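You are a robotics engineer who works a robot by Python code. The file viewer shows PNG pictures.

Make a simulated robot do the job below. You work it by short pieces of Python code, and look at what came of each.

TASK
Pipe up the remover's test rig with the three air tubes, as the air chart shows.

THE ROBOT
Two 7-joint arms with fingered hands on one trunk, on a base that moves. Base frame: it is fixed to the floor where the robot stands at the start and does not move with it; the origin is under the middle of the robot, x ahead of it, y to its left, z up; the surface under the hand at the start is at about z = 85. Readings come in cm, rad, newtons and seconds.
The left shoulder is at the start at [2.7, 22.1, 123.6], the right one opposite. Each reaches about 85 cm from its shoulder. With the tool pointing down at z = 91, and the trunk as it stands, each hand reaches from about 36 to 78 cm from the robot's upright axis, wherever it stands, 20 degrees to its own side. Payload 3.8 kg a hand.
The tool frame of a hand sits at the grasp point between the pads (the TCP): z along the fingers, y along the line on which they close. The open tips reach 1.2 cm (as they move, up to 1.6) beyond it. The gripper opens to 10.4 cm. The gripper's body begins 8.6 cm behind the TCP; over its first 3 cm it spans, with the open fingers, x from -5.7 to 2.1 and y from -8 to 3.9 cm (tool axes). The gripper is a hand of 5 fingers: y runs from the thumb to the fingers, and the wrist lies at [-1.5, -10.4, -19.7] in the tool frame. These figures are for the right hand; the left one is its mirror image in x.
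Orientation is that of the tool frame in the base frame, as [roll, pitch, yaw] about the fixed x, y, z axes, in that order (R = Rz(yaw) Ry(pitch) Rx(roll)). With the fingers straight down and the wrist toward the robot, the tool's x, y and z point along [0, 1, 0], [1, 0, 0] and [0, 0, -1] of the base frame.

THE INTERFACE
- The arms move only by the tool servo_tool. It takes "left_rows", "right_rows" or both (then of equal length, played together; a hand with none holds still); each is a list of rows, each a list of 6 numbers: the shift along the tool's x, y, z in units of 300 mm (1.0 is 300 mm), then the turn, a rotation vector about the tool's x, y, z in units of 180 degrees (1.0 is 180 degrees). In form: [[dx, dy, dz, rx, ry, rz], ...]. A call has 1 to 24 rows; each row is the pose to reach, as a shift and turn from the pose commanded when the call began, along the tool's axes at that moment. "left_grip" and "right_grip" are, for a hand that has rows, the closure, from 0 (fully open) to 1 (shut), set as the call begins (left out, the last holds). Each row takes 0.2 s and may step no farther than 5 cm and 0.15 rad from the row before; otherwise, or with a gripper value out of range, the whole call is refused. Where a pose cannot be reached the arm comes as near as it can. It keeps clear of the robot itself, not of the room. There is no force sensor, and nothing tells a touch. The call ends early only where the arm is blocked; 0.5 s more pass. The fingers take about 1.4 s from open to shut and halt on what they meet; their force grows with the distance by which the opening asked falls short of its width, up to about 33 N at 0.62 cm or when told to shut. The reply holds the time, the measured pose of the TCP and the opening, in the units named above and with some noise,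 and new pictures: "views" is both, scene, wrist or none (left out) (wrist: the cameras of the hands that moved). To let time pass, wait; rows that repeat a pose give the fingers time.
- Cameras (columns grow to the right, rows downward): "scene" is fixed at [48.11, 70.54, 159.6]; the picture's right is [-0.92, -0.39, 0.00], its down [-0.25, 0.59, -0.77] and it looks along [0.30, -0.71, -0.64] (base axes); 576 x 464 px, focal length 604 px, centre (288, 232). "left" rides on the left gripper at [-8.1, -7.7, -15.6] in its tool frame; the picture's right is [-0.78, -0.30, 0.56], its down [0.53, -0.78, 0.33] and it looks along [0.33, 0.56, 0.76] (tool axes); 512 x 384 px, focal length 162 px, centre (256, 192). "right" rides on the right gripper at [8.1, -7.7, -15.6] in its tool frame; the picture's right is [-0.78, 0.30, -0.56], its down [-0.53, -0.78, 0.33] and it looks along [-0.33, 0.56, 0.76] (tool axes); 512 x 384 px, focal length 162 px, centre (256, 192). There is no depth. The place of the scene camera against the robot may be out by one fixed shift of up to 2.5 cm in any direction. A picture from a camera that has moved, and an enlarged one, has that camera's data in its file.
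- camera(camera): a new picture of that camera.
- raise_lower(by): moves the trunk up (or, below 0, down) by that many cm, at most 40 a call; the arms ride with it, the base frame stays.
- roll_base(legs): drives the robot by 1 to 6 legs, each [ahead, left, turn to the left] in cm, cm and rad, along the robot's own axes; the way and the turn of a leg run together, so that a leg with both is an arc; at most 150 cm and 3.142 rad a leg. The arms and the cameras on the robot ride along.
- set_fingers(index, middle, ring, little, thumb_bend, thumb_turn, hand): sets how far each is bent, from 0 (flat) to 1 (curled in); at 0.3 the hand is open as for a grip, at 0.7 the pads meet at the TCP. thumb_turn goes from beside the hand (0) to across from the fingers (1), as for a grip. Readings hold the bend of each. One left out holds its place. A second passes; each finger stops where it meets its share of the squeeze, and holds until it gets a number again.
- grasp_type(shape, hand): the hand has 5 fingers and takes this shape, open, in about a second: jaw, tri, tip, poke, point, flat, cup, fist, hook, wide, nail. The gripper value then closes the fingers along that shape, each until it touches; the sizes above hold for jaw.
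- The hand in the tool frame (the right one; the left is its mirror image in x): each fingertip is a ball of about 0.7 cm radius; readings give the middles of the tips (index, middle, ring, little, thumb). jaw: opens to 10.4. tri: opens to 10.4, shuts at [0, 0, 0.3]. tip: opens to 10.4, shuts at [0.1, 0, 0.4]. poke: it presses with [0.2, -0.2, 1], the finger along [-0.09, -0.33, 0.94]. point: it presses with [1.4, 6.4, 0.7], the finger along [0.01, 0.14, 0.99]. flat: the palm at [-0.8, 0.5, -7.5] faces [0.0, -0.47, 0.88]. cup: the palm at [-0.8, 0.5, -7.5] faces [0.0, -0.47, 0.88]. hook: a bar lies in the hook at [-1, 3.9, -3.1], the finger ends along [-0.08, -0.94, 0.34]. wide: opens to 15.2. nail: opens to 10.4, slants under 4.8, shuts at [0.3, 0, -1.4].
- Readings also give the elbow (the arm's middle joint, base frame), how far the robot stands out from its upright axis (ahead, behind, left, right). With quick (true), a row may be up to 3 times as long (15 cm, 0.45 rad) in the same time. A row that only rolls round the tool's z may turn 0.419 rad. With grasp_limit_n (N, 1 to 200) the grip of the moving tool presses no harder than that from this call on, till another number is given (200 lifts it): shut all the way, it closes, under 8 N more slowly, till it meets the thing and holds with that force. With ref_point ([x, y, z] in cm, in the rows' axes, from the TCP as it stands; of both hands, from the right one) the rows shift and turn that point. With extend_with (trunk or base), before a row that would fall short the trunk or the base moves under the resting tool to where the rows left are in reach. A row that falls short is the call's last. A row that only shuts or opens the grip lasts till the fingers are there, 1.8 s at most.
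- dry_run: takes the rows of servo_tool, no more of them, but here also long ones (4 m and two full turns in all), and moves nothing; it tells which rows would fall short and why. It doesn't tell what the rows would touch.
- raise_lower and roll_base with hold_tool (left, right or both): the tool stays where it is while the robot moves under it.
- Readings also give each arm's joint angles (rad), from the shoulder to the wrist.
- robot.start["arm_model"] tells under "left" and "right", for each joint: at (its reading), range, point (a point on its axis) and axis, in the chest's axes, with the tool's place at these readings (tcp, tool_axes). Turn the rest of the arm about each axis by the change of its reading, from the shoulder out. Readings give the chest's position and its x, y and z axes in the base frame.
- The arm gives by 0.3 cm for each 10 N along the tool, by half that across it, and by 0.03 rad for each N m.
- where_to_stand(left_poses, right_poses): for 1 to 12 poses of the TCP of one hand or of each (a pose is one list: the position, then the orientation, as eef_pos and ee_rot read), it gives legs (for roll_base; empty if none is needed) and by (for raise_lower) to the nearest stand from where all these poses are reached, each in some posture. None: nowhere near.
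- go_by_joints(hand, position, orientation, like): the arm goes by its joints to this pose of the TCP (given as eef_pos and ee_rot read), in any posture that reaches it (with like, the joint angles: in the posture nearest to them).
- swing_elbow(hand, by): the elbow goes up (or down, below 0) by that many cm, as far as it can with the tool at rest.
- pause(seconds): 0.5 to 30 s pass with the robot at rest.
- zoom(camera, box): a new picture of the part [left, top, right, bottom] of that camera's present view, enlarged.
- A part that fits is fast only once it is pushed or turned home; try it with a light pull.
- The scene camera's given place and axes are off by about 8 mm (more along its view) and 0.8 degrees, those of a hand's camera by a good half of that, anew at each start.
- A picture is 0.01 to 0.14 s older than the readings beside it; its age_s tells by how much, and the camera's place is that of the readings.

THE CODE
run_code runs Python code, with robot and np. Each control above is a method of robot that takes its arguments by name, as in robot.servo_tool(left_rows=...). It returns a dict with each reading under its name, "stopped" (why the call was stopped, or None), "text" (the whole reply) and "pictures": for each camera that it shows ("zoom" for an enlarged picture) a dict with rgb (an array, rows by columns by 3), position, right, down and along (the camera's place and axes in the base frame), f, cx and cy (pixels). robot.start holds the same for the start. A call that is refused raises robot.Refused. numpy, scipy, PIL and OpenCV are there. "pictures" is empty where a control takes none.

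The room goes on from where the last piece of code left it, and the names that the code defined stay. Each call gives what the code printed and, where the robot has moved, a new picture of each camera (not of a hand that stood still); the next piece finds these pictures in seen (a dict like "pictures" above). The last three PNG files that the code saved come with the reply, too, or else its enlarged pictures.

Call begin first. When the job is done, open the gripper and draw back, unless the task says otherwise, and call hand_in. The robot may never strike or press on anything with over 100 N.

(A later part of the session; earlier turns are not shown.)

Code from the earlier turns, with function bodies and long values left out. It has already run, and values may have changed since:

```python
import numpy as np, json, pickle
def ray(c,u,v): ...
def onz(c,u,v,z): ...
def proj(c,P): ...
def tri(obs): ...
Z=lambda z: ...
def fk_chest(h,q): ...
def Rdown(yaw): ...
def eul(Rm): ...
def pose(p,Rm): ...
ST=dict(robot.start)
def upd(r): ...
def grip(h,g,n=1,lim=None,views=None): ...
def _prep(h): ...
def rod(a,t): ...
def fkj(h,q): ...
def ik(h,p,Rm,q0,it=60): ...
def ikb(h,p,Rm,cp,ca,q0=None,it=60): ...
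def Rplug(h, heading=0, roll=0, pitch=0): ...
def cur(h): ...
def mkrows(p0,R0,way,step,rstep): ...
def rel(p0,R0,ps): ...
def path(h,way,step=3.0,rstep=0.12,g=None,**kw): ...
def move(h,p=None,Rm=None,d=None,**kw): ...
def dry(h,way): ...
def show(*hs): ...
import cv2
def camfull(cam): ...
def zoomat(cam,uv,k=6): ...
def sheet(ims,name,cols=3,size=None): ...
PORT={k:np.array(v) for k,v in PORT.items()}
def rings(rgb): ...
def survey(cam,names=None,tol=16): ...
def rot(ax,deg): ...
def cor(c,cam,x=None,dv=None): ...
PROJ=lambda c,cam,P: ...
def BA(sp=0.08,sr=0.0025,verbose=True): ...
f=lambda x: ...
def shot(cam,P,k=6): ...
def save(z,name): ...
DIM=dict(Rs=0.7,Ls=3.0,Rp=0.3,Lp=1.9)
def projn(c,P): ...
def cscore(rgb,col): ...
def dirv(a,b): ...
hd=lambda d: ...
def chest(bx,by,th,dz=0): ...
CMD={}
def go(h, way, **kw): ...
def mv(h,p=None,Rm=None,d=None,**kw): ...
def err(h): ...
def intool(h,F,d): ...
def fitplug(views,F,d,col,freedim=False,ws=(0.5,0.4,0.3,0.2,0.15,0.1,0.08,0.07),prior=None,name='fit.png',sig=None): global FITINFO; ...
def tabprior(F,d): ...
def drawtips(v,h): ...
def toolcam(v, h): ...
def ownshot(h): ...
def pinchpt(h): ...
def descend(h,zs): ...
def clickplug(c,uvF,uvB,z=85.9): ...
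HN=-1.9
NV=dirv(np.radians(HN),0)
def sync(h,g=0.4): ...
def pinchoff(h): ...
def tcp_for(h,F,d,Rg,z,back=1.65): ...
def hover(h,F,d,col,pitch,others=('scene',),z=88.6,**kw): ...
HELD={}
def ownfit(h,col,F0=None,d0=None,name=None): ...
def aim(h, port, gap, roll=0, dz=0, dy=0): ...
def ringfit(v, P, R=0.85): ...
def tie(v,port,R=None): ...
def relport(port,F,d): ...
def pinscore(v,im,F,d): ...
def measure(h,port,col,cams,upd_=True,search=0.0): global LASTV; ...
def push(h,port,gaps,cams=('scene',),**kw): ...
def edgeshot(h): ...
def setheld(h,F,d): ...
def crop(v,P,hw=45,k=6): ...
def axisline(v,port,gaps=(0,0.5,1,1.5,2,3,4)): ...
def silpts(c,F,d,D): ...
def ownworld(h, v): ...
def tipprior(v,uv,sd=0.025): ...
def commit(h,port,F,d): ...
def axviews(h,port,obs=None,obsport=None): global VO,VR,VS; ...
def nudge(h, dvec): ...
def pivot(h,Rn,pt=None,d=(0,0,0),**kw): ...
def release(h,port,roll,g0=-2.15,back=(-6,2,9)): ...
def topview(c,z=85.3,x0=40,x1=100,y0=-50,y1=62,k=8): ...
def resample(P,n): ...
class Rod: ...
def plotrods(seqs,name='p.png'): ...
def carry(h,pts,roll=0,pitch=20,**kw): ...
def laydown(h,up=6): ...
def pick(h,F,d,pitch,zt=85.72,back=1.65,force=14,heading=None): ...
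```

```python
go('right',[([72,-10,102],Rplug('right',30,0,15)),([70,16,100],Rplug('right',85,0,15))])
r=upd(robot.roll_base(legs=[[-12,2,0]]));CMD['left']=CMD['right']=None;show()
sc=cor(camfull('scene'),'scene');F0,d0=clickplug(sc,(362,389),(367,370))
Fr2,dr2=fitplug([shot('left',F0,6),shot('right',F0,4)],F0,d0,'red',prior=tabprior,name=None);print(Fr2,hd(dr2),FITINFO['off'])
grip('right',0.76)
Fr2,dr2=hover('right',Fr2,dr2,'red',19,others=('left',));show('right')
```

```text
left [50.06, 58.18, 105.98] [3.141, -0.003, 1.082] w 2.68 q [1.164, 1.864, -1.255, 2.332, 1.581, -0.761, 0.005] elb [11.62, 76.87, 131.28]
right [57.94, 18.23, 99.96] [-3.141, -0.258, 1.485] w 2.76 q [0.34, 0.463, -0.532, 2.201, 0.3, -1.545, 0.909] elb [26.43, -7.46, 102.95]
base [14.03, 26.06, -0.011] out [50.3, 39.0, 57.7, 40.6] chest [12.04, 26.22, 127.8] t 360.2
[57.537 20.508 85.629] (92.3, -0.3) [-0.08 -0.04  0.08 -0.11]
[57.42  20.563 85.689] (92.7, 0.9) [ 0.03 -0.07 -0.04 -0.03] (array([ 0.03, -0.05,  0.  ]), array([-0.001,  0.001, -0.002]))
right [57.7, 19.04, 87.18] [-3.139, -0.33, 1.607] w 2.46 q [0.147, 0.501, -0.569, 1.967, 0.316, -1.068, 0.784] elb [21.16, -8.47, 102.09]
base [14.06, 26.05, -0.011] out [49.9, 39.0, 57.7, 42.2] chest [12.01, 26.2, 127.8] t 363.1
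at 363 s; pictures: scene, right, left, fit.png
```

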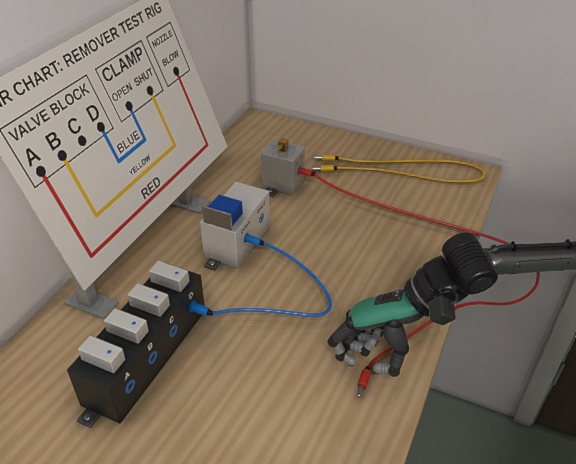

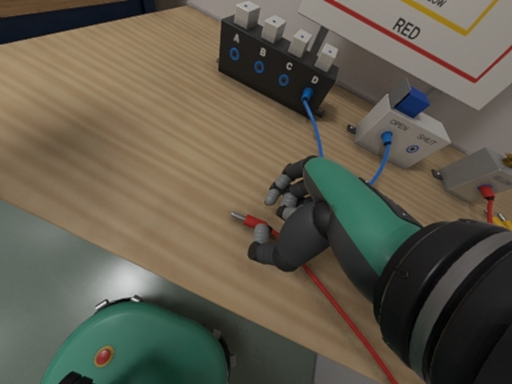

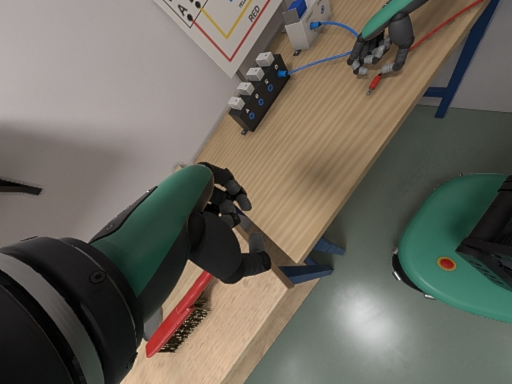

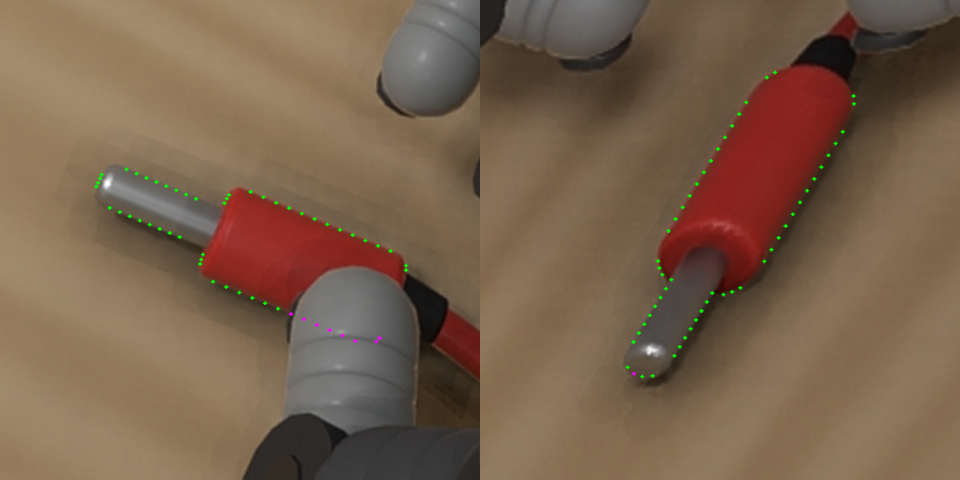

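```python
ims=pick('right',Fr2,dr2,19,force=18,back=1.75)
mv('right',d=[0.5,1.0,2.2],step=0.6);sync('right')
carry('right',[(61,26,88.3,70),(65,30,88.3,45)],pitch=19);ims.append(ownshot('right')['rgb'])
r=upd(robot.roll_base(legs=[[10,6,0]]));CMD['left']=None;CMD['right']=cur('right');show();ims.append(ownshot('right')['rgb'])
sheet(ims,'s.png')
```

```text
pinch [57.566 18.736 85.841] [ 0.07 -0.03  0.11]
1.31 [0.26, 1.13, -1.26] [0.23, -1.54, -1.55]
0.94 [0.32, 1.12, -1.46] [0.32, -1.3, -1.49]
right w 0.95 [0.32, 1.12, -1.46] [0.33, -1.27, -1.63] q [0.485, -0.04, -0.862, 1.412, -0.353, -1.48, 1.733] elb [30.38, 7.6, 102.25]
left [60.24, 64.19, 106.0] [3.14, 0.0, 1.081] w 2.68 q [1.164, 1.862, -1.255, 2.332, 1.581, -0.761, 0.005] elb [21.58, 82.99, 130.88]
right [75.44, 36.12, 86.87] [-3.141, -0.338, 0.791] w 0.95 q [0.483, -0.042, -0.862, 1.412, -0.354, -1.48, 1.733] elb [40.64, 13.48, 102.49]
base [24.31, 31.94, -0.006] out [55.1, 34.1, 57.7, 32.1] chest [22.29, 32.21, 127.81] t 373.8
at 374 s; pictures: scene, right, left, s.png
```

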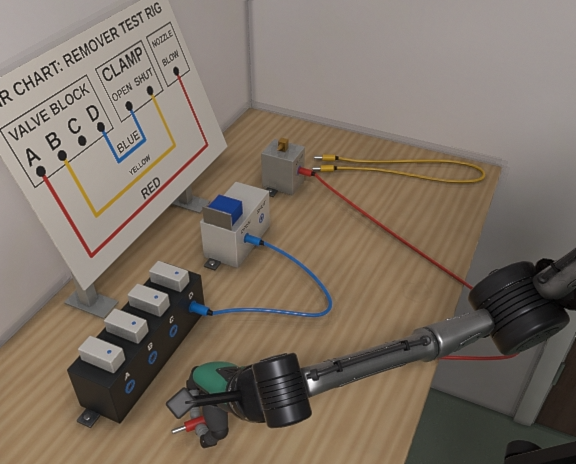

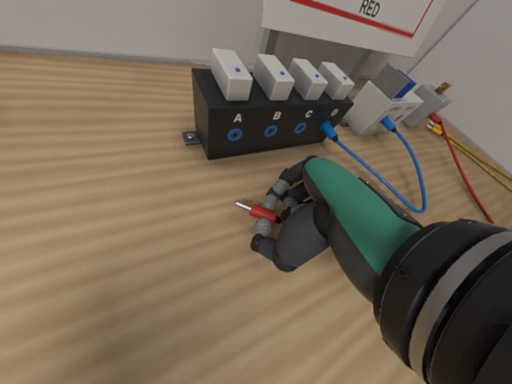

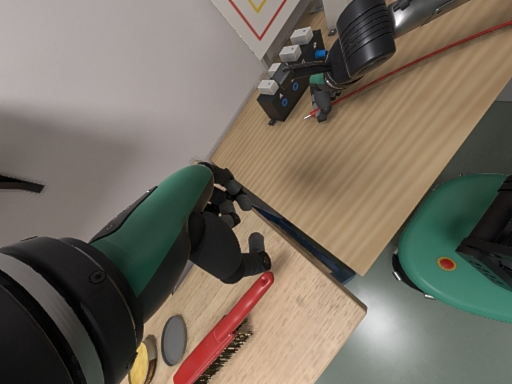

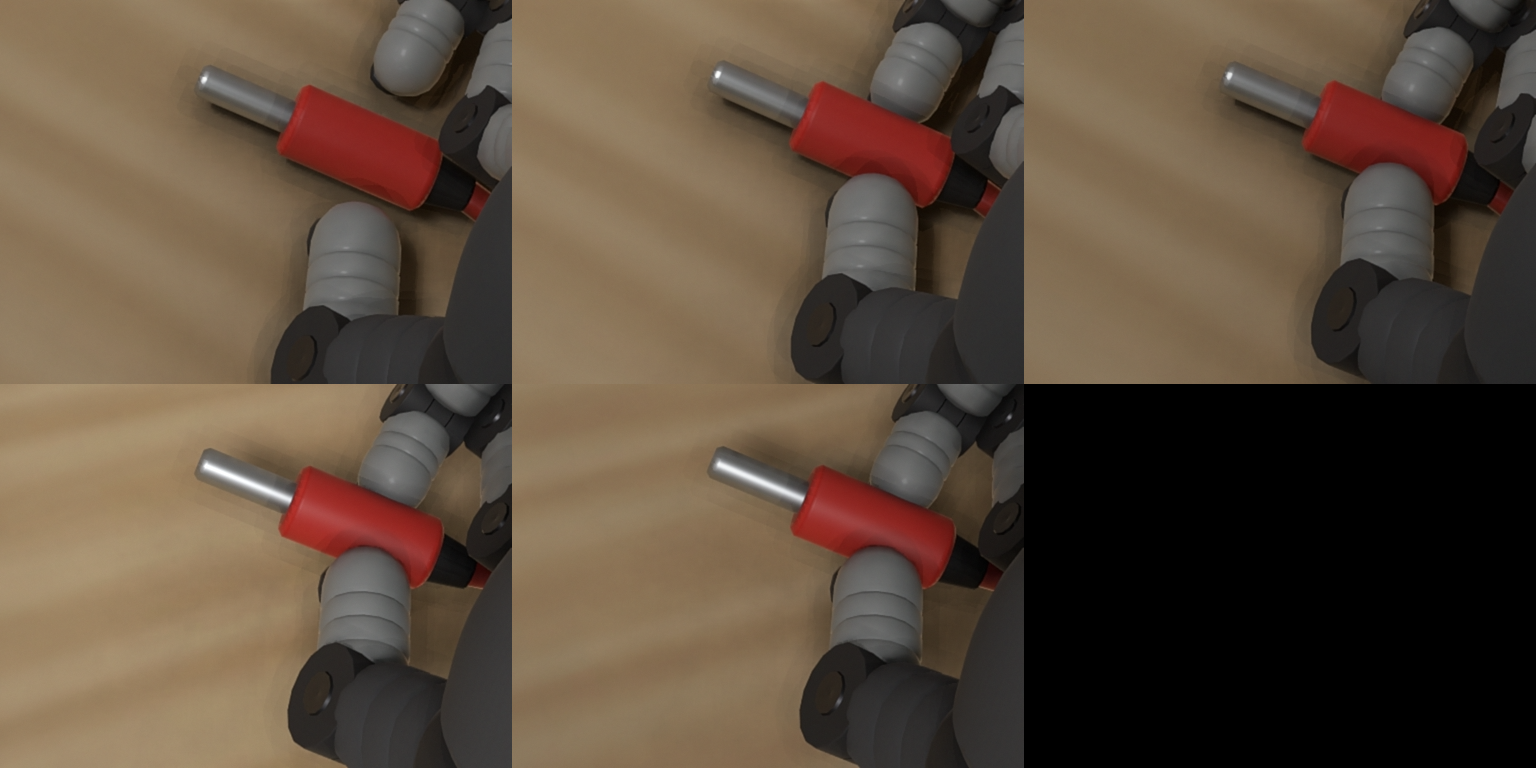

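```python
HELD['right']=(np.array([1.85,-0.1,-0.8]),np.array([0.95,0.02,0.31]))
for ro in (10,20,30):
    print(ro,dry('right',[aim('right','A',3,roll=ro),aim('right','A',-3.1,roll=ro)]).split('\n')[0])
    for b in ((24.3,32,0,4),(27,34,0,4),(27,36,0,4),(26,34,8,4)):
        cp,ca=chest(*b);print('  ',b,['%.1f %.2f %.2f'%(e,m,q[3]) for q,e,m,P in [ikb('right',*aim('right','A',g,roll=ro),cp,ca,q0=ST['right_joint angles']) for g in (3,-3.1)]])
```

```text
10 right hand would fall short: row 2 (row 2: joint 2 at its end (1 is at the shoulder); short by 3.7 cm and 0.0 rad; the last pose is in reach with the trunk moved by -20.0 cm; with extend_with the robot looks for a place from which the rows are in reach)
   (24.3, 32, 0, 4) ['0.0 0.12 0.80', '3.0 0.00 0.09']
   (27, 34, 0, 4) ['0.0 0.15 1.08', '0.0 0.12 0.61']
   (27, 36, 0, 4) ['0.0 0.17 1.16', '0.0 0.17 0.75']
   (26, 34, 8, 4) ['0.0 0.17 1.21', '0.0 0.21 0.85']
20 right hand would fall short: row 2 (row 2: joint 2 at its end (1 is at the shoulder); short by 0.4 cm and 0.0 rad; the last pose is in reach with the trunk moved by -15.0 cm; with extend_with the robot looks for a place from which the rows are in reach)
   (24.3, 32, 0, 4) ['0.0 0.19 1.00', '0.0 0.05 0.36']
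   (27, 34, 0, 4) ['0.0 0.21 1.23', '0.0 0.21 0.86']
   (27, 36, 0, 4) ['0.0 0.23 1.29', '0.0 0.25 0.94']
   (26, 34, 8, 4) ['0.0 0.21 1.35', '0.0 0.27 1.03']
30 every row is in reach
   (24.3, 32, 0, 4) ['0.0 0.25 1.15', '0.0 0.21 0.70']
   (27, 34, 0, 4) ['0.0 0.27 1.35', '0.0 0.28 1.01']
   (27, 36, 0, 4) ['0.0 0.29 1.40', '0.0 0.31 1.08']
   (26, 34, 8, 4) ['0.0 0.27 1.46', '0.0 0.32 1.16']
at 374 s; pictures: scene
```

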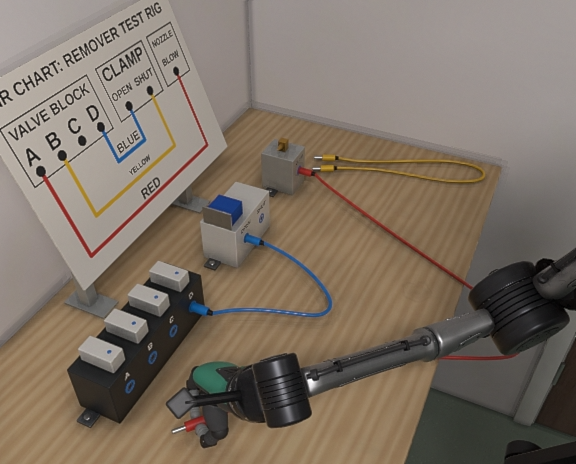

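```python
cl=cor(camfull('left'),'left')
print([onz(cl,u,v,z).round() for u,v,z in ((392,255,15),(400,230,22),(425,195,22),(455,177,22),(405,280,15),(355,275,4))])
carry('right',[(74,34,89.5,30)],pitch=19)
r=upd(robot.roll_base(legs=[[2,3,0]]));CMD['left']=None;CMD['right']=cur('right')
mv('right',*aim('right','A',3.2,roll=20),step=0.8,rstep=0.04);sync('right')
print(dry('left',[([74,68,100],Rdown(50))]).split('\n')[0]);show()
```

```text
[array([46., 52., 15.]), array([49., 41., 22.]), array([48., 22., 22.]), array([43., 10., 22.]), array([38., 59., 15.]), array([54., 72.,  4.])]
right w 0.95 [0.32, 1.12, -1.46] [0.33, -1.27, -1.63] q [0.579, -0.014, -0.976, 1.407, -0.278, -1.714, 2.014] elb [42.5, 12.78, 103.35]
every row is in reach
left [62.27, 66.86, 105.97] [3.14, -0.002, 1.081] w 2.68 q [1.162, 1.862, -1.257, 2.332, 1.58, -0.759, 0.007] elb [23.6, 85.82, 131.45]
right [79.29, 36.02, 88.27] [-2.781, -0.302, -0.124] w 0.94 q [0.764, -0.03, -0.916, 1.199, 0.136, -1.759, 2.524] elb [48.71, 15.86, 107.52]
base [26.07, 35.28, -0.009] out [53.9, 34.7, 57.7, 31.1] chest [24.23, 35.26, 127.93] t 380.8
at 381 s; pictures: scene, right, left
```

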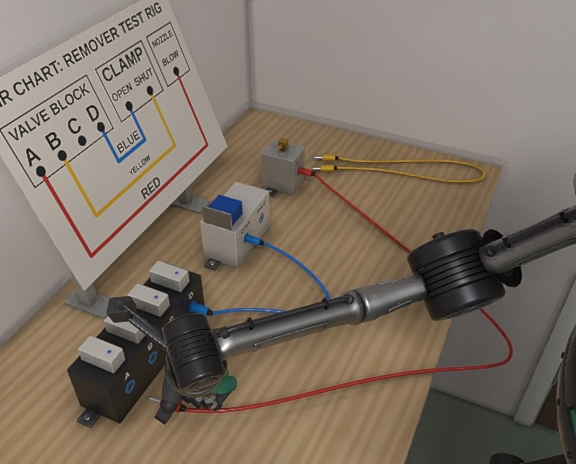

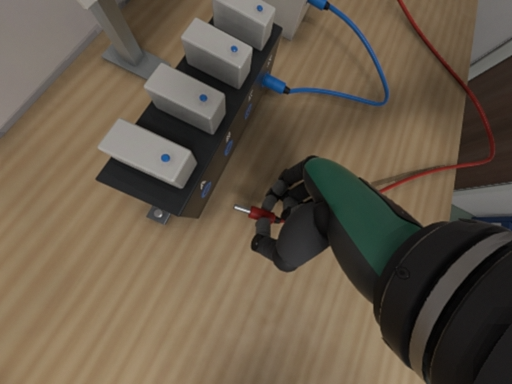

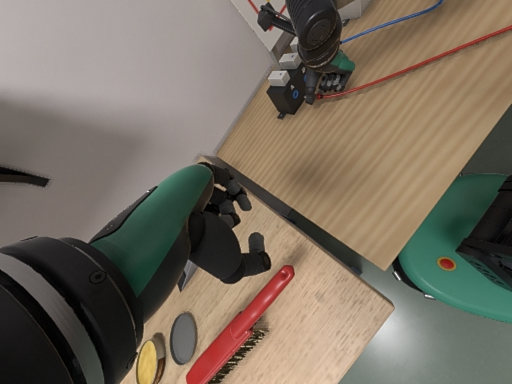

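```python
way=[([74,60,104],Rdown(55)),([84,56,95],Rdown(50))]
print(dry('left',way).split('\n')[0]);go('left',way)
F,d=measure('right','A','red',('right','scene','left'),search=0.8)
sheet([v['rgb'] for v in LASTV],'s.png');show()
```

```text
every row is in reach
right ([-0.04, -0.15], 0.42); scene ([-0.01, -0.01], 0.66); left ([-0.07, 0.04], 0.62); depth shift 0.60
 gap 3.30  dy 0.47 dz -0.85  yaw 6.5 elev -7.1 off [-0.03 -0.03  0.02  0.02  0.01  0.01] sd [0.017 0.021 0.034 0.003 0.007]
 held (array([ 1.583, -0.158, -0.144]), array([ 0.89 , -0.045,  0.453])) was (array([ 1.85, -0.1 , -0.8 ]), array([0.95, 0.02, 0.31]))
left [83.92, 56.26, 94.98] [3.141, -0.002, 0.878] w 2.68 q [1.136, 0.885, -1.269, 1.431, 1.429, -0.831, -0.23] elb [47.44, 77.79, 119.05]
right [79.28, 36.02, 88.26] [-2.781, -0.302, -0.124] w 0.69 q [0.764, -0.028, -0.916, 1.204, 0.136, -1.763, 2.522] elb [48.85, 15.95, 107.12]
base [26.07, 35.28, -0.009] out [63.4, 34.7, 50.1, 31.1] chest [24.18, 35.06, 127.81] t 387.7
at 391 s; pictures: scene, left, fit.png, s.png
```

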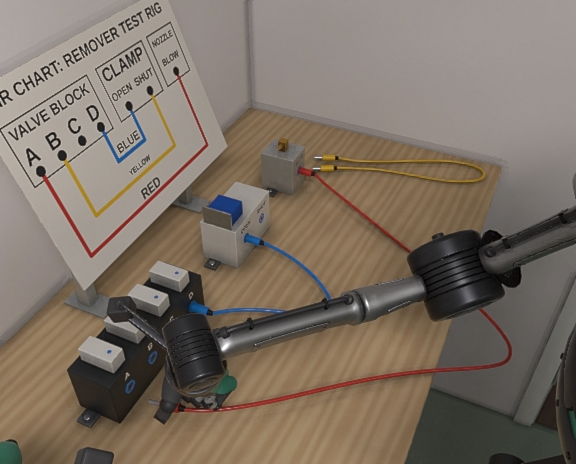

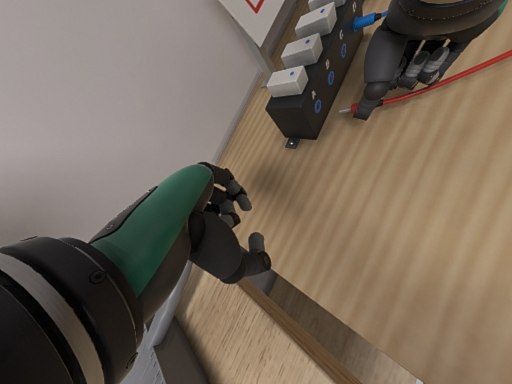

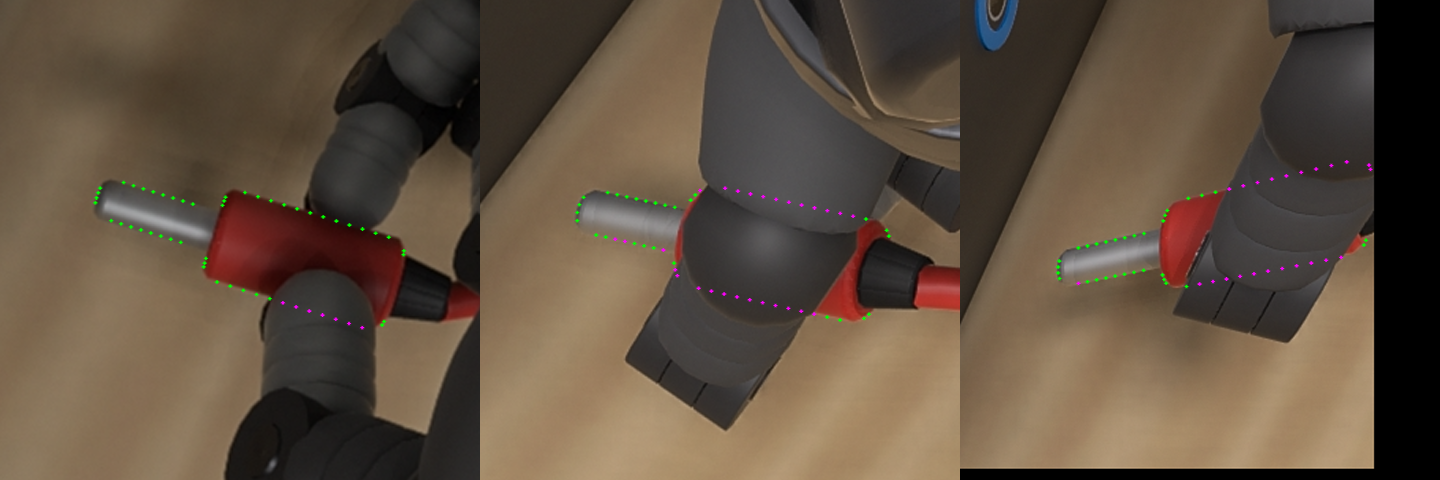

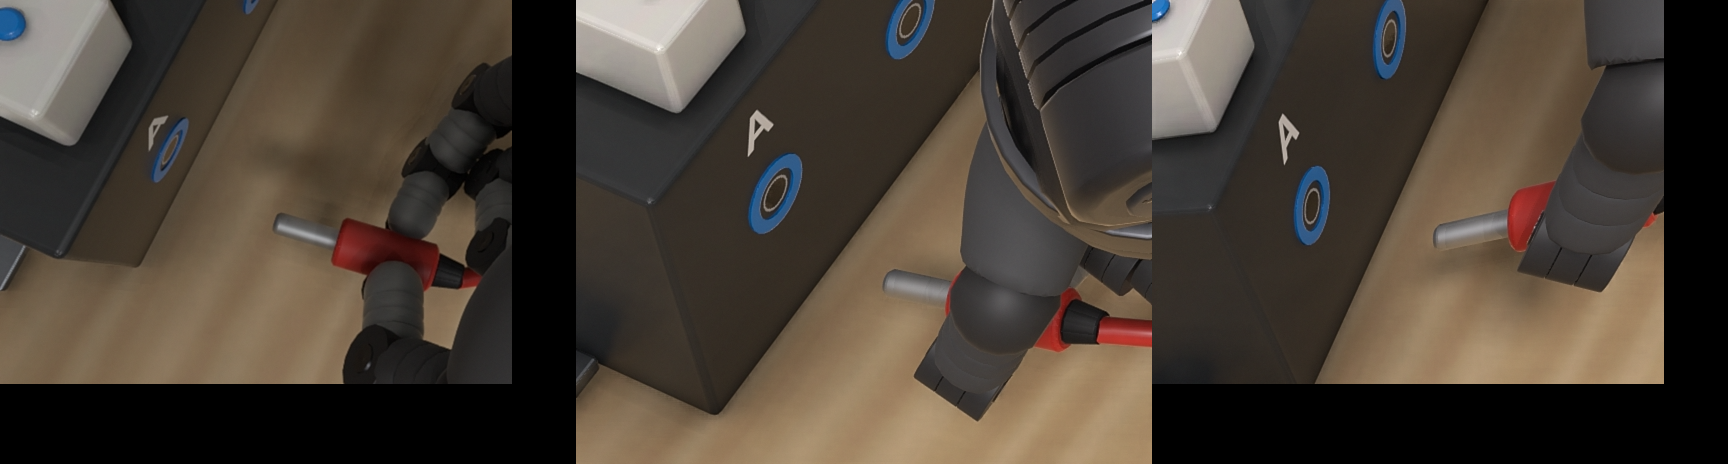

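```python
grip('right',1.0,n=1,lim=12)
mv('right',*aim('right','A',2.2,roll=18),step=0.6,rstep=0.04);print(err('right'),ST['right_grip_width'],ST['right_fingertips'])
F,d=measure('right','A','red',('right','scene','left'),search=0.5)
```

```text
(array([ 0.04, -0.11,  0.  ]), array([0.002, 0.002, 0.002])) 0.75 [[0.31, 0.96, -1.34], [-0.85, -0.16, -5.84], [-2.53, -0.52, -6.56], [-3.65, -0.52, -7.06], [0.26, -1.41, -1.53]]
right ([-0.07, -0.09], 0.45); scene ([-0.01, -0.0], 0.66); left ([-0.07, 0.04], 0.64); depth shift 0.06
 gap 2.21  dy 0.34 dz -0.27  yaw 4.9 elev -3.8 off [-0.04 -0.02  0.01  0.01  0.03  0.01] sd [0.018 0.022 0.035 0.004 0.008]
 held (array([ 1.486, -0.286,  0.025]), array([ 0.842, -0.104,  0.53 ])) was (array([ 1.583, -0.158, -0.144]), array([ 0.89 , -0.045,  0.453]))
at 399 s; pictures: scene, right, fit.png
```

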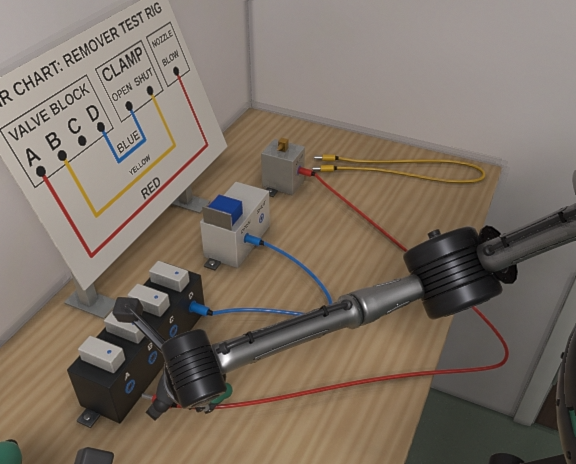

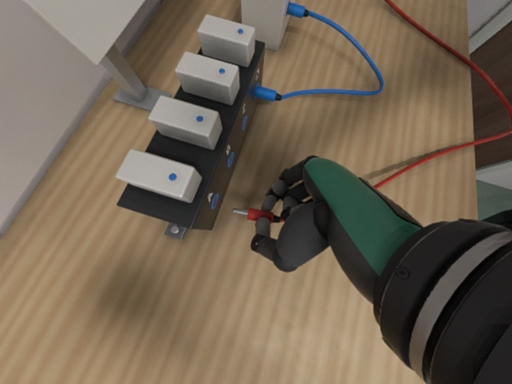

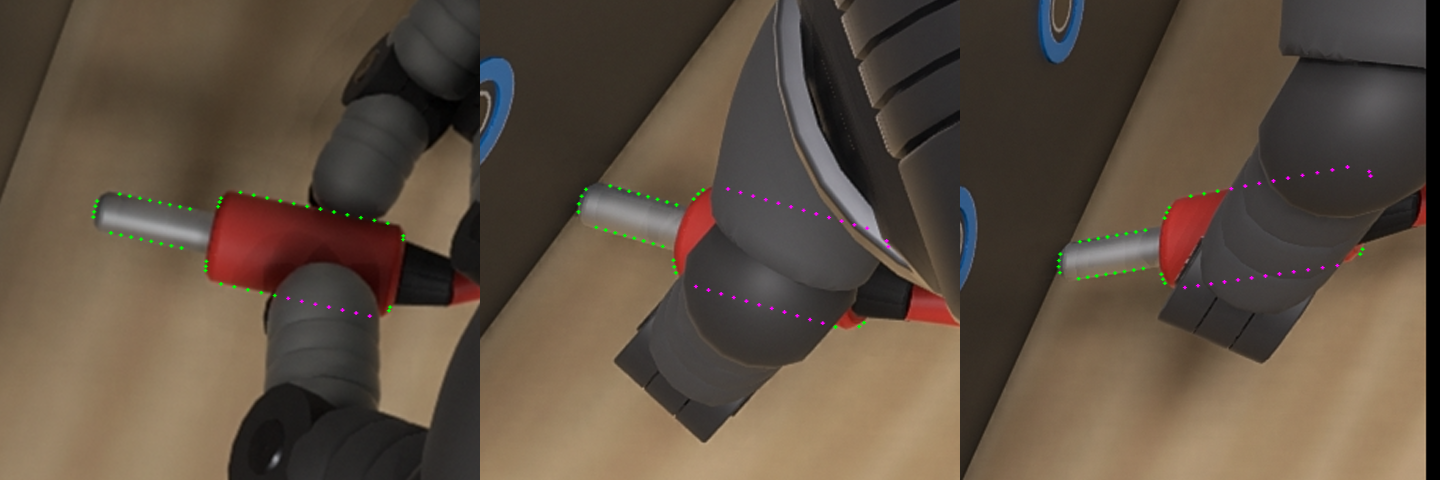

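```python
Rg=Rplug('right',8,0,20)
go('right',[(np.array([77.5,36,88.5])-Rg@pinchoff('right'),Rg)],step=0.7,rstep=0.05)
mv('right',d=[0,0,-2.1],step=0.6);grip('right',1.0,n=1,lim=4);grip('right',0.72,n=4);mv('right',d=[0,0,4],step=1.5)
r=upd(robot.roll_base(legs=[[0.5,0.5,0.14]]));CMD['left']=CMD['right']=None;show()
```

```text
left [80.89, 64.95, 95.08] [3.141, -0.001, 1.018] w 2.68 q [1.134, 0.883, -1.271, 1.429, 1.429, -0.827, -0.232] elb [41.61, 80.9, 119.13]
right [77.64, 43.74, 88.94] [-3.137, -0.347, 0.281] w 2.96 q [1.023, -0.023, -1.426, 1.14, 0.372, -1.85, 2.639] elb [55.43, 20.97, 112.21]
base [26.64, 35.63, 0.139] out [63.4, 33.6, 50.1, 31.2] chest [24.76, 35.46, 127.96] t 411.0
at 411 s; pictures: scene, right, left
```

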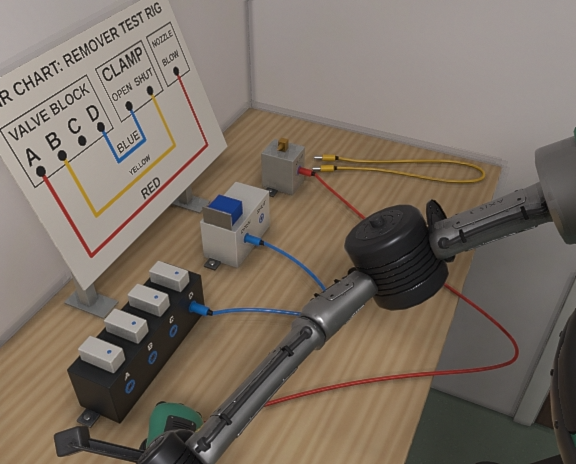

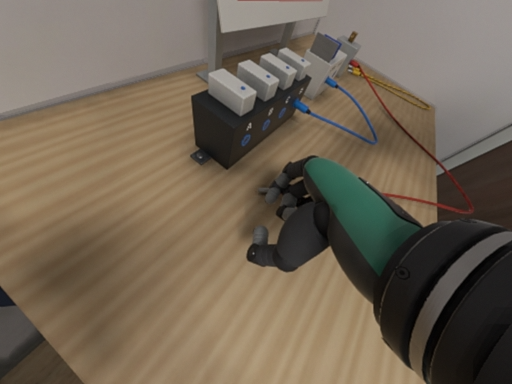

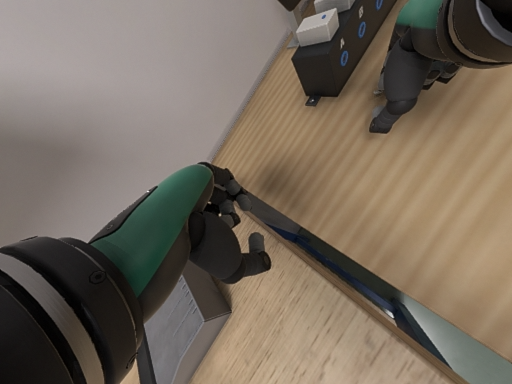

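```python
mv('left',d=[0,0,4])
mv('right',[76,35,91],Rplug('right',15,0,15),step=1.5)
go('left',[([84,57,99],Rdown(50)),([84,57,96],Rdown(50))])
a=shot('right',[77.5,36,85.7],3);b=shot('left',[77.5,36,85.7],4);sheet([a['rgb'],b['rgb']],'s.png');show()
```

```text
left [83.93, 56.73, 96.06] [-3.14, 0.004, 0.875] w 2.68 q [1.192, 0.665, -1.278, 1.295, 1.442, -0.892, -0.309] elb [46.4, 76.37, 118.94]
right [76.05, 34.81, 90.97] [3.14, -0.262, 0.265] w 2.96 q [1.004, 0.272, -1.372, 1.503, 0.445, -1.984, 2.595] elb [55.97, 12.3, 111.88]
base [26.64, 35.63, 0.137] out [65.7, 33.6, 45.4, 33.9] chest [24.59, 35.57, 128.0] t 415.6
at 416 s; pictures: scene, right, left, s.png
```

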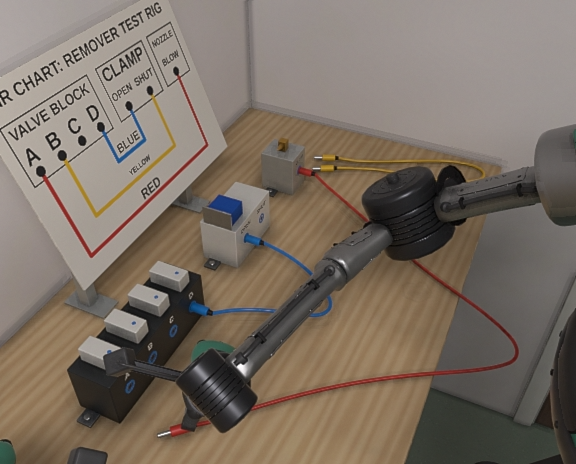

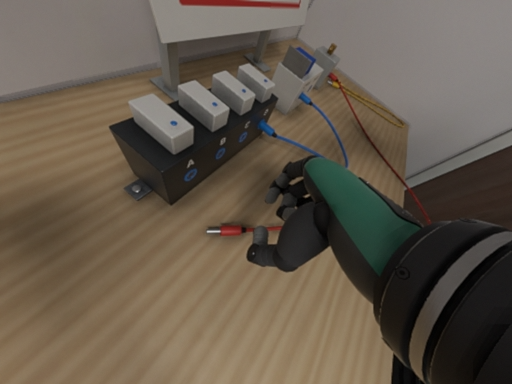

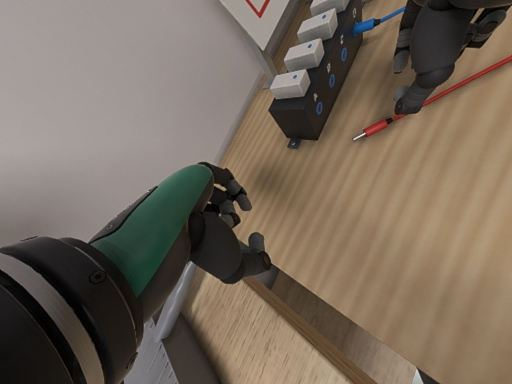

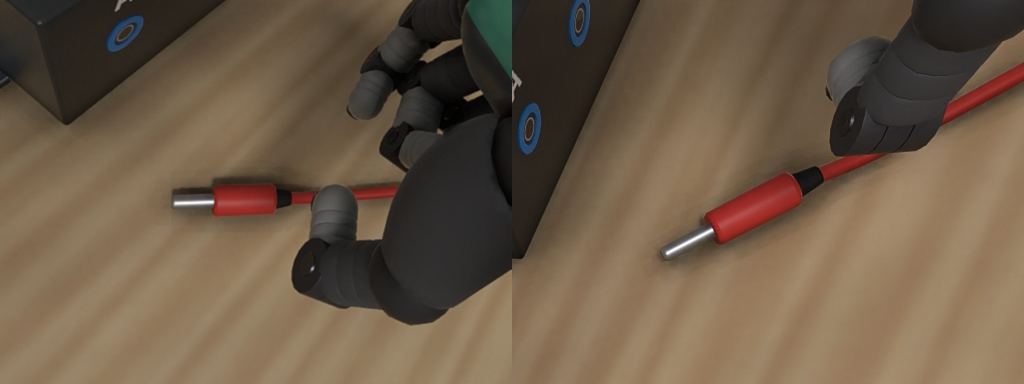

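```python
F0,d0=clickplug(a,(213,200),(277,198),85.7)
Fr2,dr2=fitplug([a,b],F0,d0,'red',prior=tabprior,name=None);print(Fr2,hd(dr2),FITINFO['off'])
grip('right',0.76)
Fr2,dr2=hover('right',Fr2,dr2,'red',14,others=('left',))
ims=pick('right',Fr2,dr2,14,force=15,back=1.7,zt=85.55);print(HELD['right'])
mv('right',d=[0,0,2.0],step=0.7);ims.append(ownshot('right')['rgb'])
sheet(ims,'s.png',cols=2)
```

```text
[78.951 37.383 85.633] (40.3, 1.1) [ 0.01 -0.18 -0.05 -0.07]
[78.982 37.54  85.652] (40.9, 0.4) [ 0.02 -0.05 -0.13  0.  ] (array([ 0.01, -0.1 , -0.04]), array([ 0.   ,  0.   , -0.001]))
pinch [77.635 36.544 85.683] [-0.04  0.17  0.12]
1.5 [0.34, 1.26, -1.42] [0.17, -1.61, -1.58]
0.89 [0.53, 1.0, -1.43] [0.32, -1.27, -1.59]
(array([ 1.883,  0.06 , -0.964]), array([0.972, 0.002, 0.237]))
at 423 s; pictures: scene, right, fit.png, s.png
```

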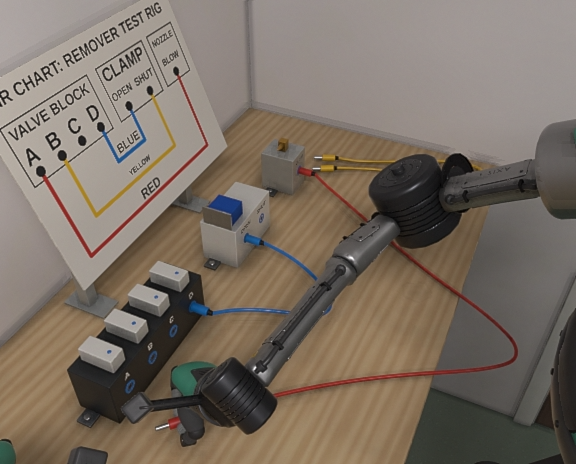

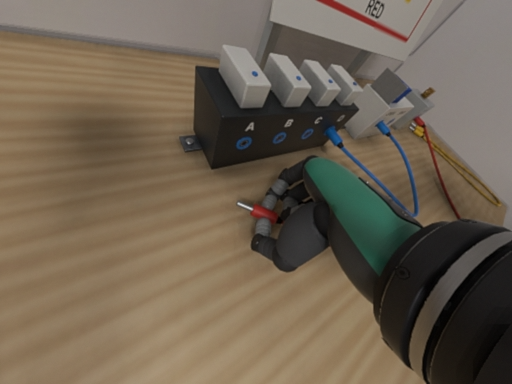

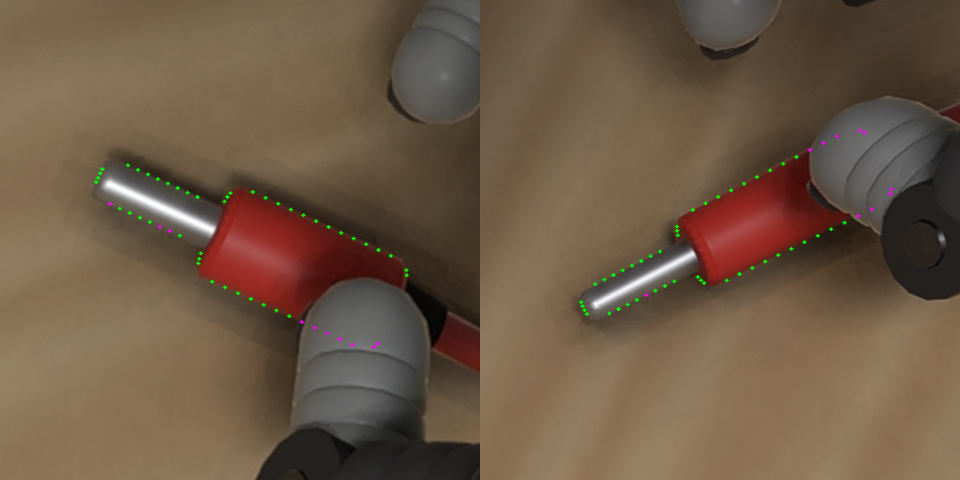

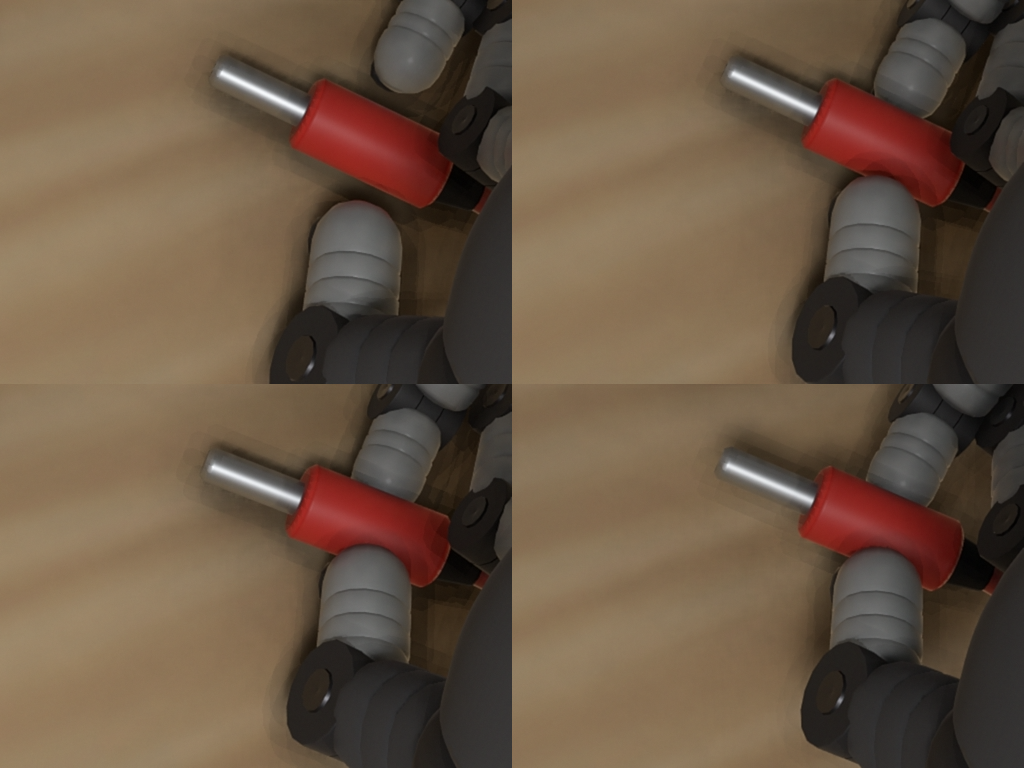

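```python
HELD['right']=(np.array([1.75,-0.12,-1.0]),np.array([0.97,-0.03,0.24]))
for ro in (5,10,15):
    t=dry('right',[aim('right','A',2.5,roll=ro),aim('right','A',-3.1,roll=ro)]).split('\n')[0];print(ro,t)
    if 'every' in t: break
RO=ro
mv('right',*aim('right','A',2.5,roll=RO),step=0.8,rstep=0.05);sync('right');print(ST['right_grip_width'],ST['right_joint angles'])
F,d=measure('right','A','red',('right','scene','left'),search=0.7)
```

```text
5 every row is in reach
0.79 [1.005, 0.075, -1.243, 1.061, 0.483, -1.901, 2.709]
right ([-0.11, -0.1], 0.31); scene ([-0.42, 0.17], 0.01); left ([-0.09, 0.06], 0.63); depth shift -0.42
 gap 2.66  dy 0.44 dz 0.48  yaw 6.0 elev 10.3 off [-0.02 -0.01 -0.07  0.04  0.04 -0.01] sd [0.019 0.03  0.043 0.006 0.012]
 held (array([ 1.686, -0.377, -1.149]), array([ 0.987, -0.147,  0.07 ])) was (array([ 1.75, -0.12, -1.  ]), array([ 0.97, -0.03,  0.24]))
at 430 s; pictures: scene, right, fit.png
```

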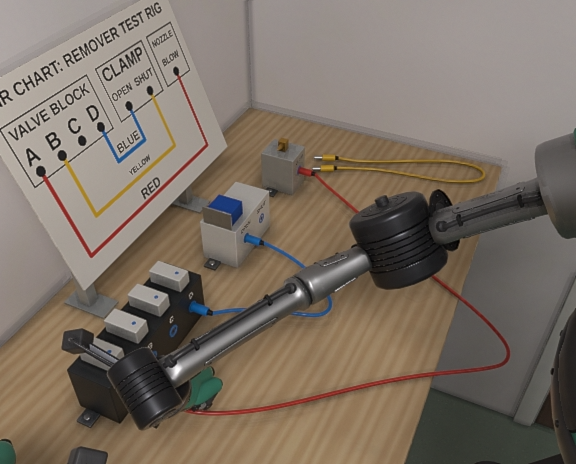

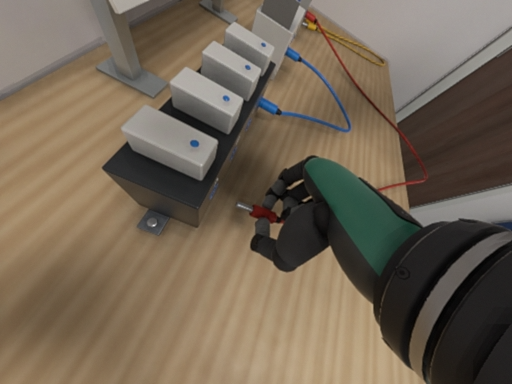

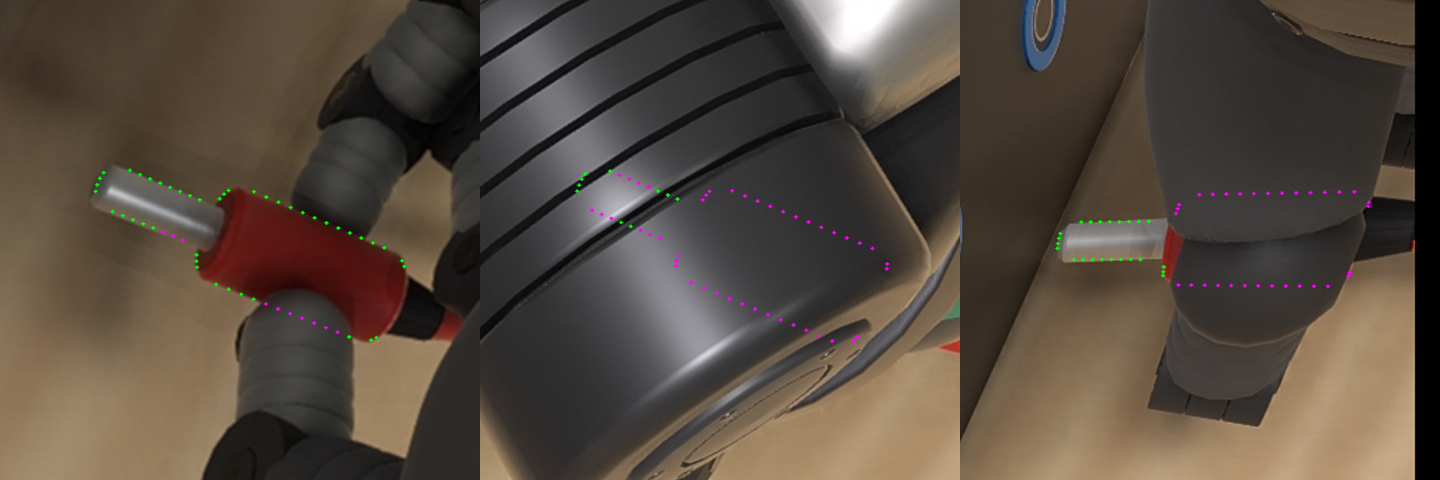

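```python
mv('left',[84,57,89.5],Rdown(50),step=1.5)
F,d=measure('right','A','red',('right','left'),search=0.5);print(ST['right_grip_width'])
```

```text
right ([-0.17, 0.01], 0.33); left ([0.01, 0.04], 0.63); depth shift 0.18
 gap 2.74  dy 0.29 dz 0.41  yaw 7.0 elev 12.0 off [ 0. -0.  0.  0.] sd [0.028 0.037 0.044 0.006 0.009]
 held (array([ 1.603, -0.186, -1.059]), array([ 0.985, -0.167,  0.04 ])) was (array([ 1.686, -0.377, -1.149]), array([ 0.987, -0.147,  0.07 ]))
0.8
at 436 s; pictures: scene, left, fit.png
```

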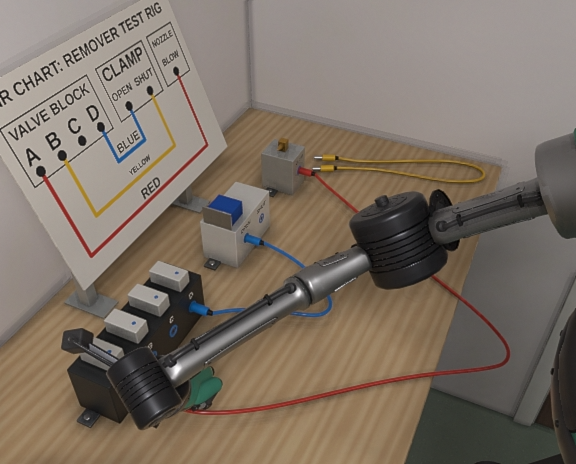

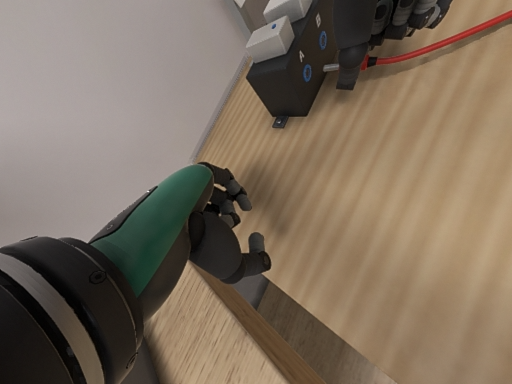

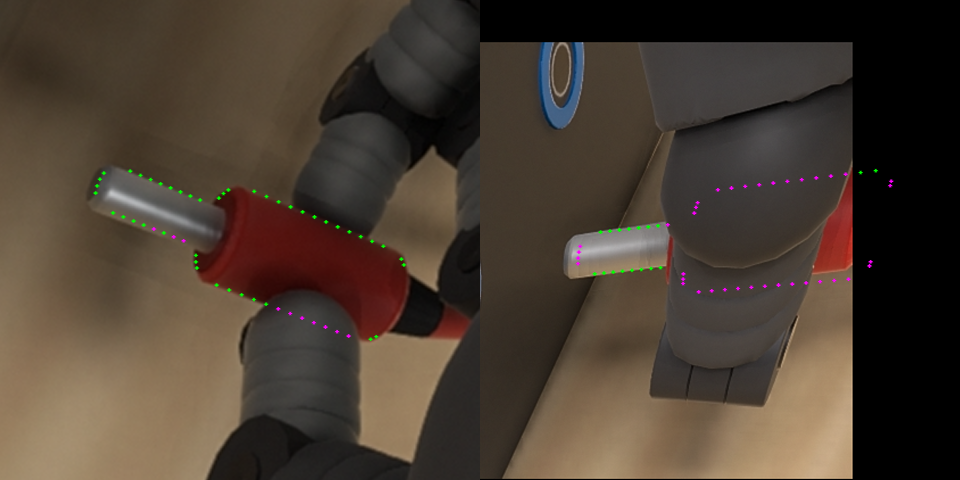

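```python
def edgescore(v,col,F,d):
    im=cv2.GaussianBlur(v['rgb'],(0,0),1.0).astype(np.float32);cs=cscore(v['rgb'],col)
    P,N,lab=silpts(v,F,d,DIM);o=[];s_=[]
    for s in(-0.045,0.045):
        q=(projn(v,P+N*s)-.5).astype(np.float32);o.append(cv2.remap(im,q[None,:,0],q[None,:,1],cv2.INTER_LINEAR,borderMode=cv2.BORDER_REPLICATE)[0]);s_.append(cv2.remap(cs,q[None,:,0],q[None,:,1],cv2.INTER_LINEAR,borderMode=cv2.BORDER_REPLICATE)[0])
    a,b=o;ch=lambda a:a/(a.sum(1)[:,None]+30)
    g=np.minimum(np.linalg.norm(ch(a)-ch(b),axis=1)*8+0.3*np.abs(np.log((a.sum(1)+30)/(b.sum(1)+30))),0.5)*2
    return (np.where(lab<2,np.clip(s_[0]-s_[1],0,0.7)/0.7,g)*np.array([1,2,1,3])[lab]).sum()
def multifit(vs,sg,F0,d0,col,dz=(-0.3,0,0.3),de=(-8,0,8),prior=None):
    out=[];w=F0-vs[0]['position'];w/=np.linalg.norm(w);a,b=np.radians(hd(d0))
    for t in dz:
        for e in de:
            d1=dirv(a,b+np.radians(e));F1=F0+w*t+(d1-d0)*0.5
            F,d=fitplug(vs,F1,d1,col,sig=sg,ws=(0.35,0.25,0.15,0.1,0.07),name=None,prior=prior)
            out.append((sum(edgescore(v,col,F,d) for v in FITINFO['views'])-((FITINFO['off']/np.repeat(sg,2))**2).sum()*0.5,F,d))
    out.sort(key=lambda o:-o[0]);print([(round(s,1),hd(d)) for s,F,d in out[:5]])
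    return fitplug(vs,out[0][1],out[0][2],col,sig=sg,ws=(0.1,0.07),prior=prior)
F,d=multifit(LASTV,[0.03,0.025],F,dirv(np.radians(3),np.radians(5)),'red');commit('right','A',F,d)
```

```text
[(np.float64(75.8), (5.1, 12.1)), (np.float64(75.4), (5.7, 13.1)), (np.float64(75.3), (5.8, 13.1)), (np.float64(75.3), (5.7, 13.0)), (np.float64(75.2), (5.7, 13.2))]
gap 2.74  dy 0.30 dz 0.42  yaw 7.0 elev 12.1 off [ 0.  0.  0. -0.] sd [0.032 0.041 0.045 0.006 0.009] held (array([ 1.607, -0.192, -1.066]), array([ 0.985, -0.167,  0.038]))
at 436 s; pictures: fit.png
```

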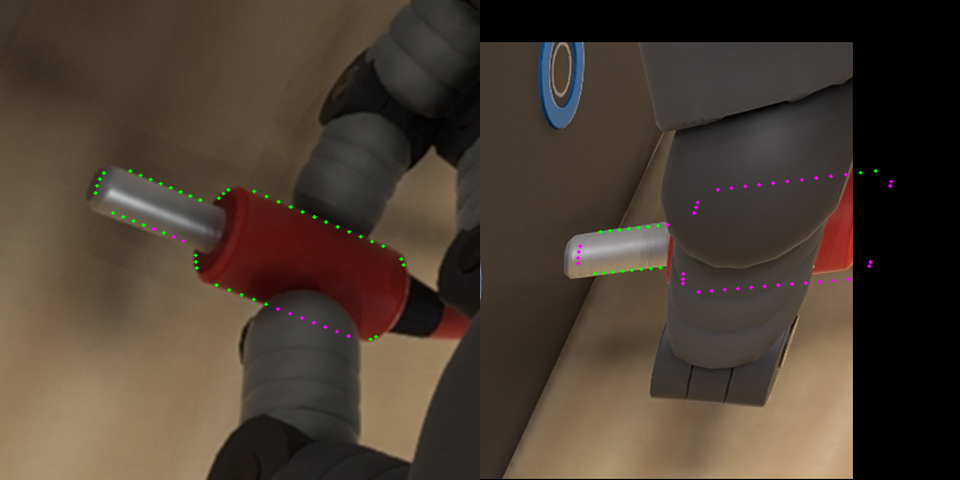

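```python
def axv2(h,port,obs,obsport=None):
    global VO,VR
    VO=ownworld(h,ownshot(h))
    v=shot(obs,PORT[port]-NV*2.5,4.5);t=tie(v,obsport or port);print(obs,t['tie']);VR=t if t['tie'][1]>0.25 else v
    G=(0,0.5,1,2,3,4,5,6)
    big=lambda v:dict(v,rgb=cv2.resize(v['rgb'],None,fx=1.5,fy=1.5,interpolation=cv2.INTER_CUBIC),f=v['f']*1.5,cx=v['cx']*1.5,cy=v['cy']*1.5)
    VO,VR=big(VO),big(VR)
    sheet([axisline(VO,port,G),axisline(VR,port,G)],'s.png')
tip=F+d*DIM['Lp']+NV*0.15;d1=dirv(np.radians(HN+5.5),np.radians(8));commit('right','A',tip-d1*DIM['Lp'],d1)
mv('right',*aim('right','A',1.5,roll=8),step=0.5,rstep=0.04);print(err('right'),ST['right_grip_width'],ST['right_joint angles'])
axv2('right','A','left')
```

```text
gap 2.59  dy 0.30 dz 0.42  yaw 5.5 elev 8.0 off [ 0.  0.  0. -0.] sd [0.032 0.041 0.045 0.006 0.009] held (array([ 1.753, -0.253, -1.16 ]), array([ 0.985, -0.137,  0.108]))
(array([-0.08, -0.06,  0.1 ]), array([ 0.007, -0.002,  0.005])) 0.8 [1.052, 0.005, -1.141, 0.85, 0.576, -1.88, 2.623]
left ([0.02, 0.05], 0.64)
at 442 s; pictures: scene, right, s.png
```

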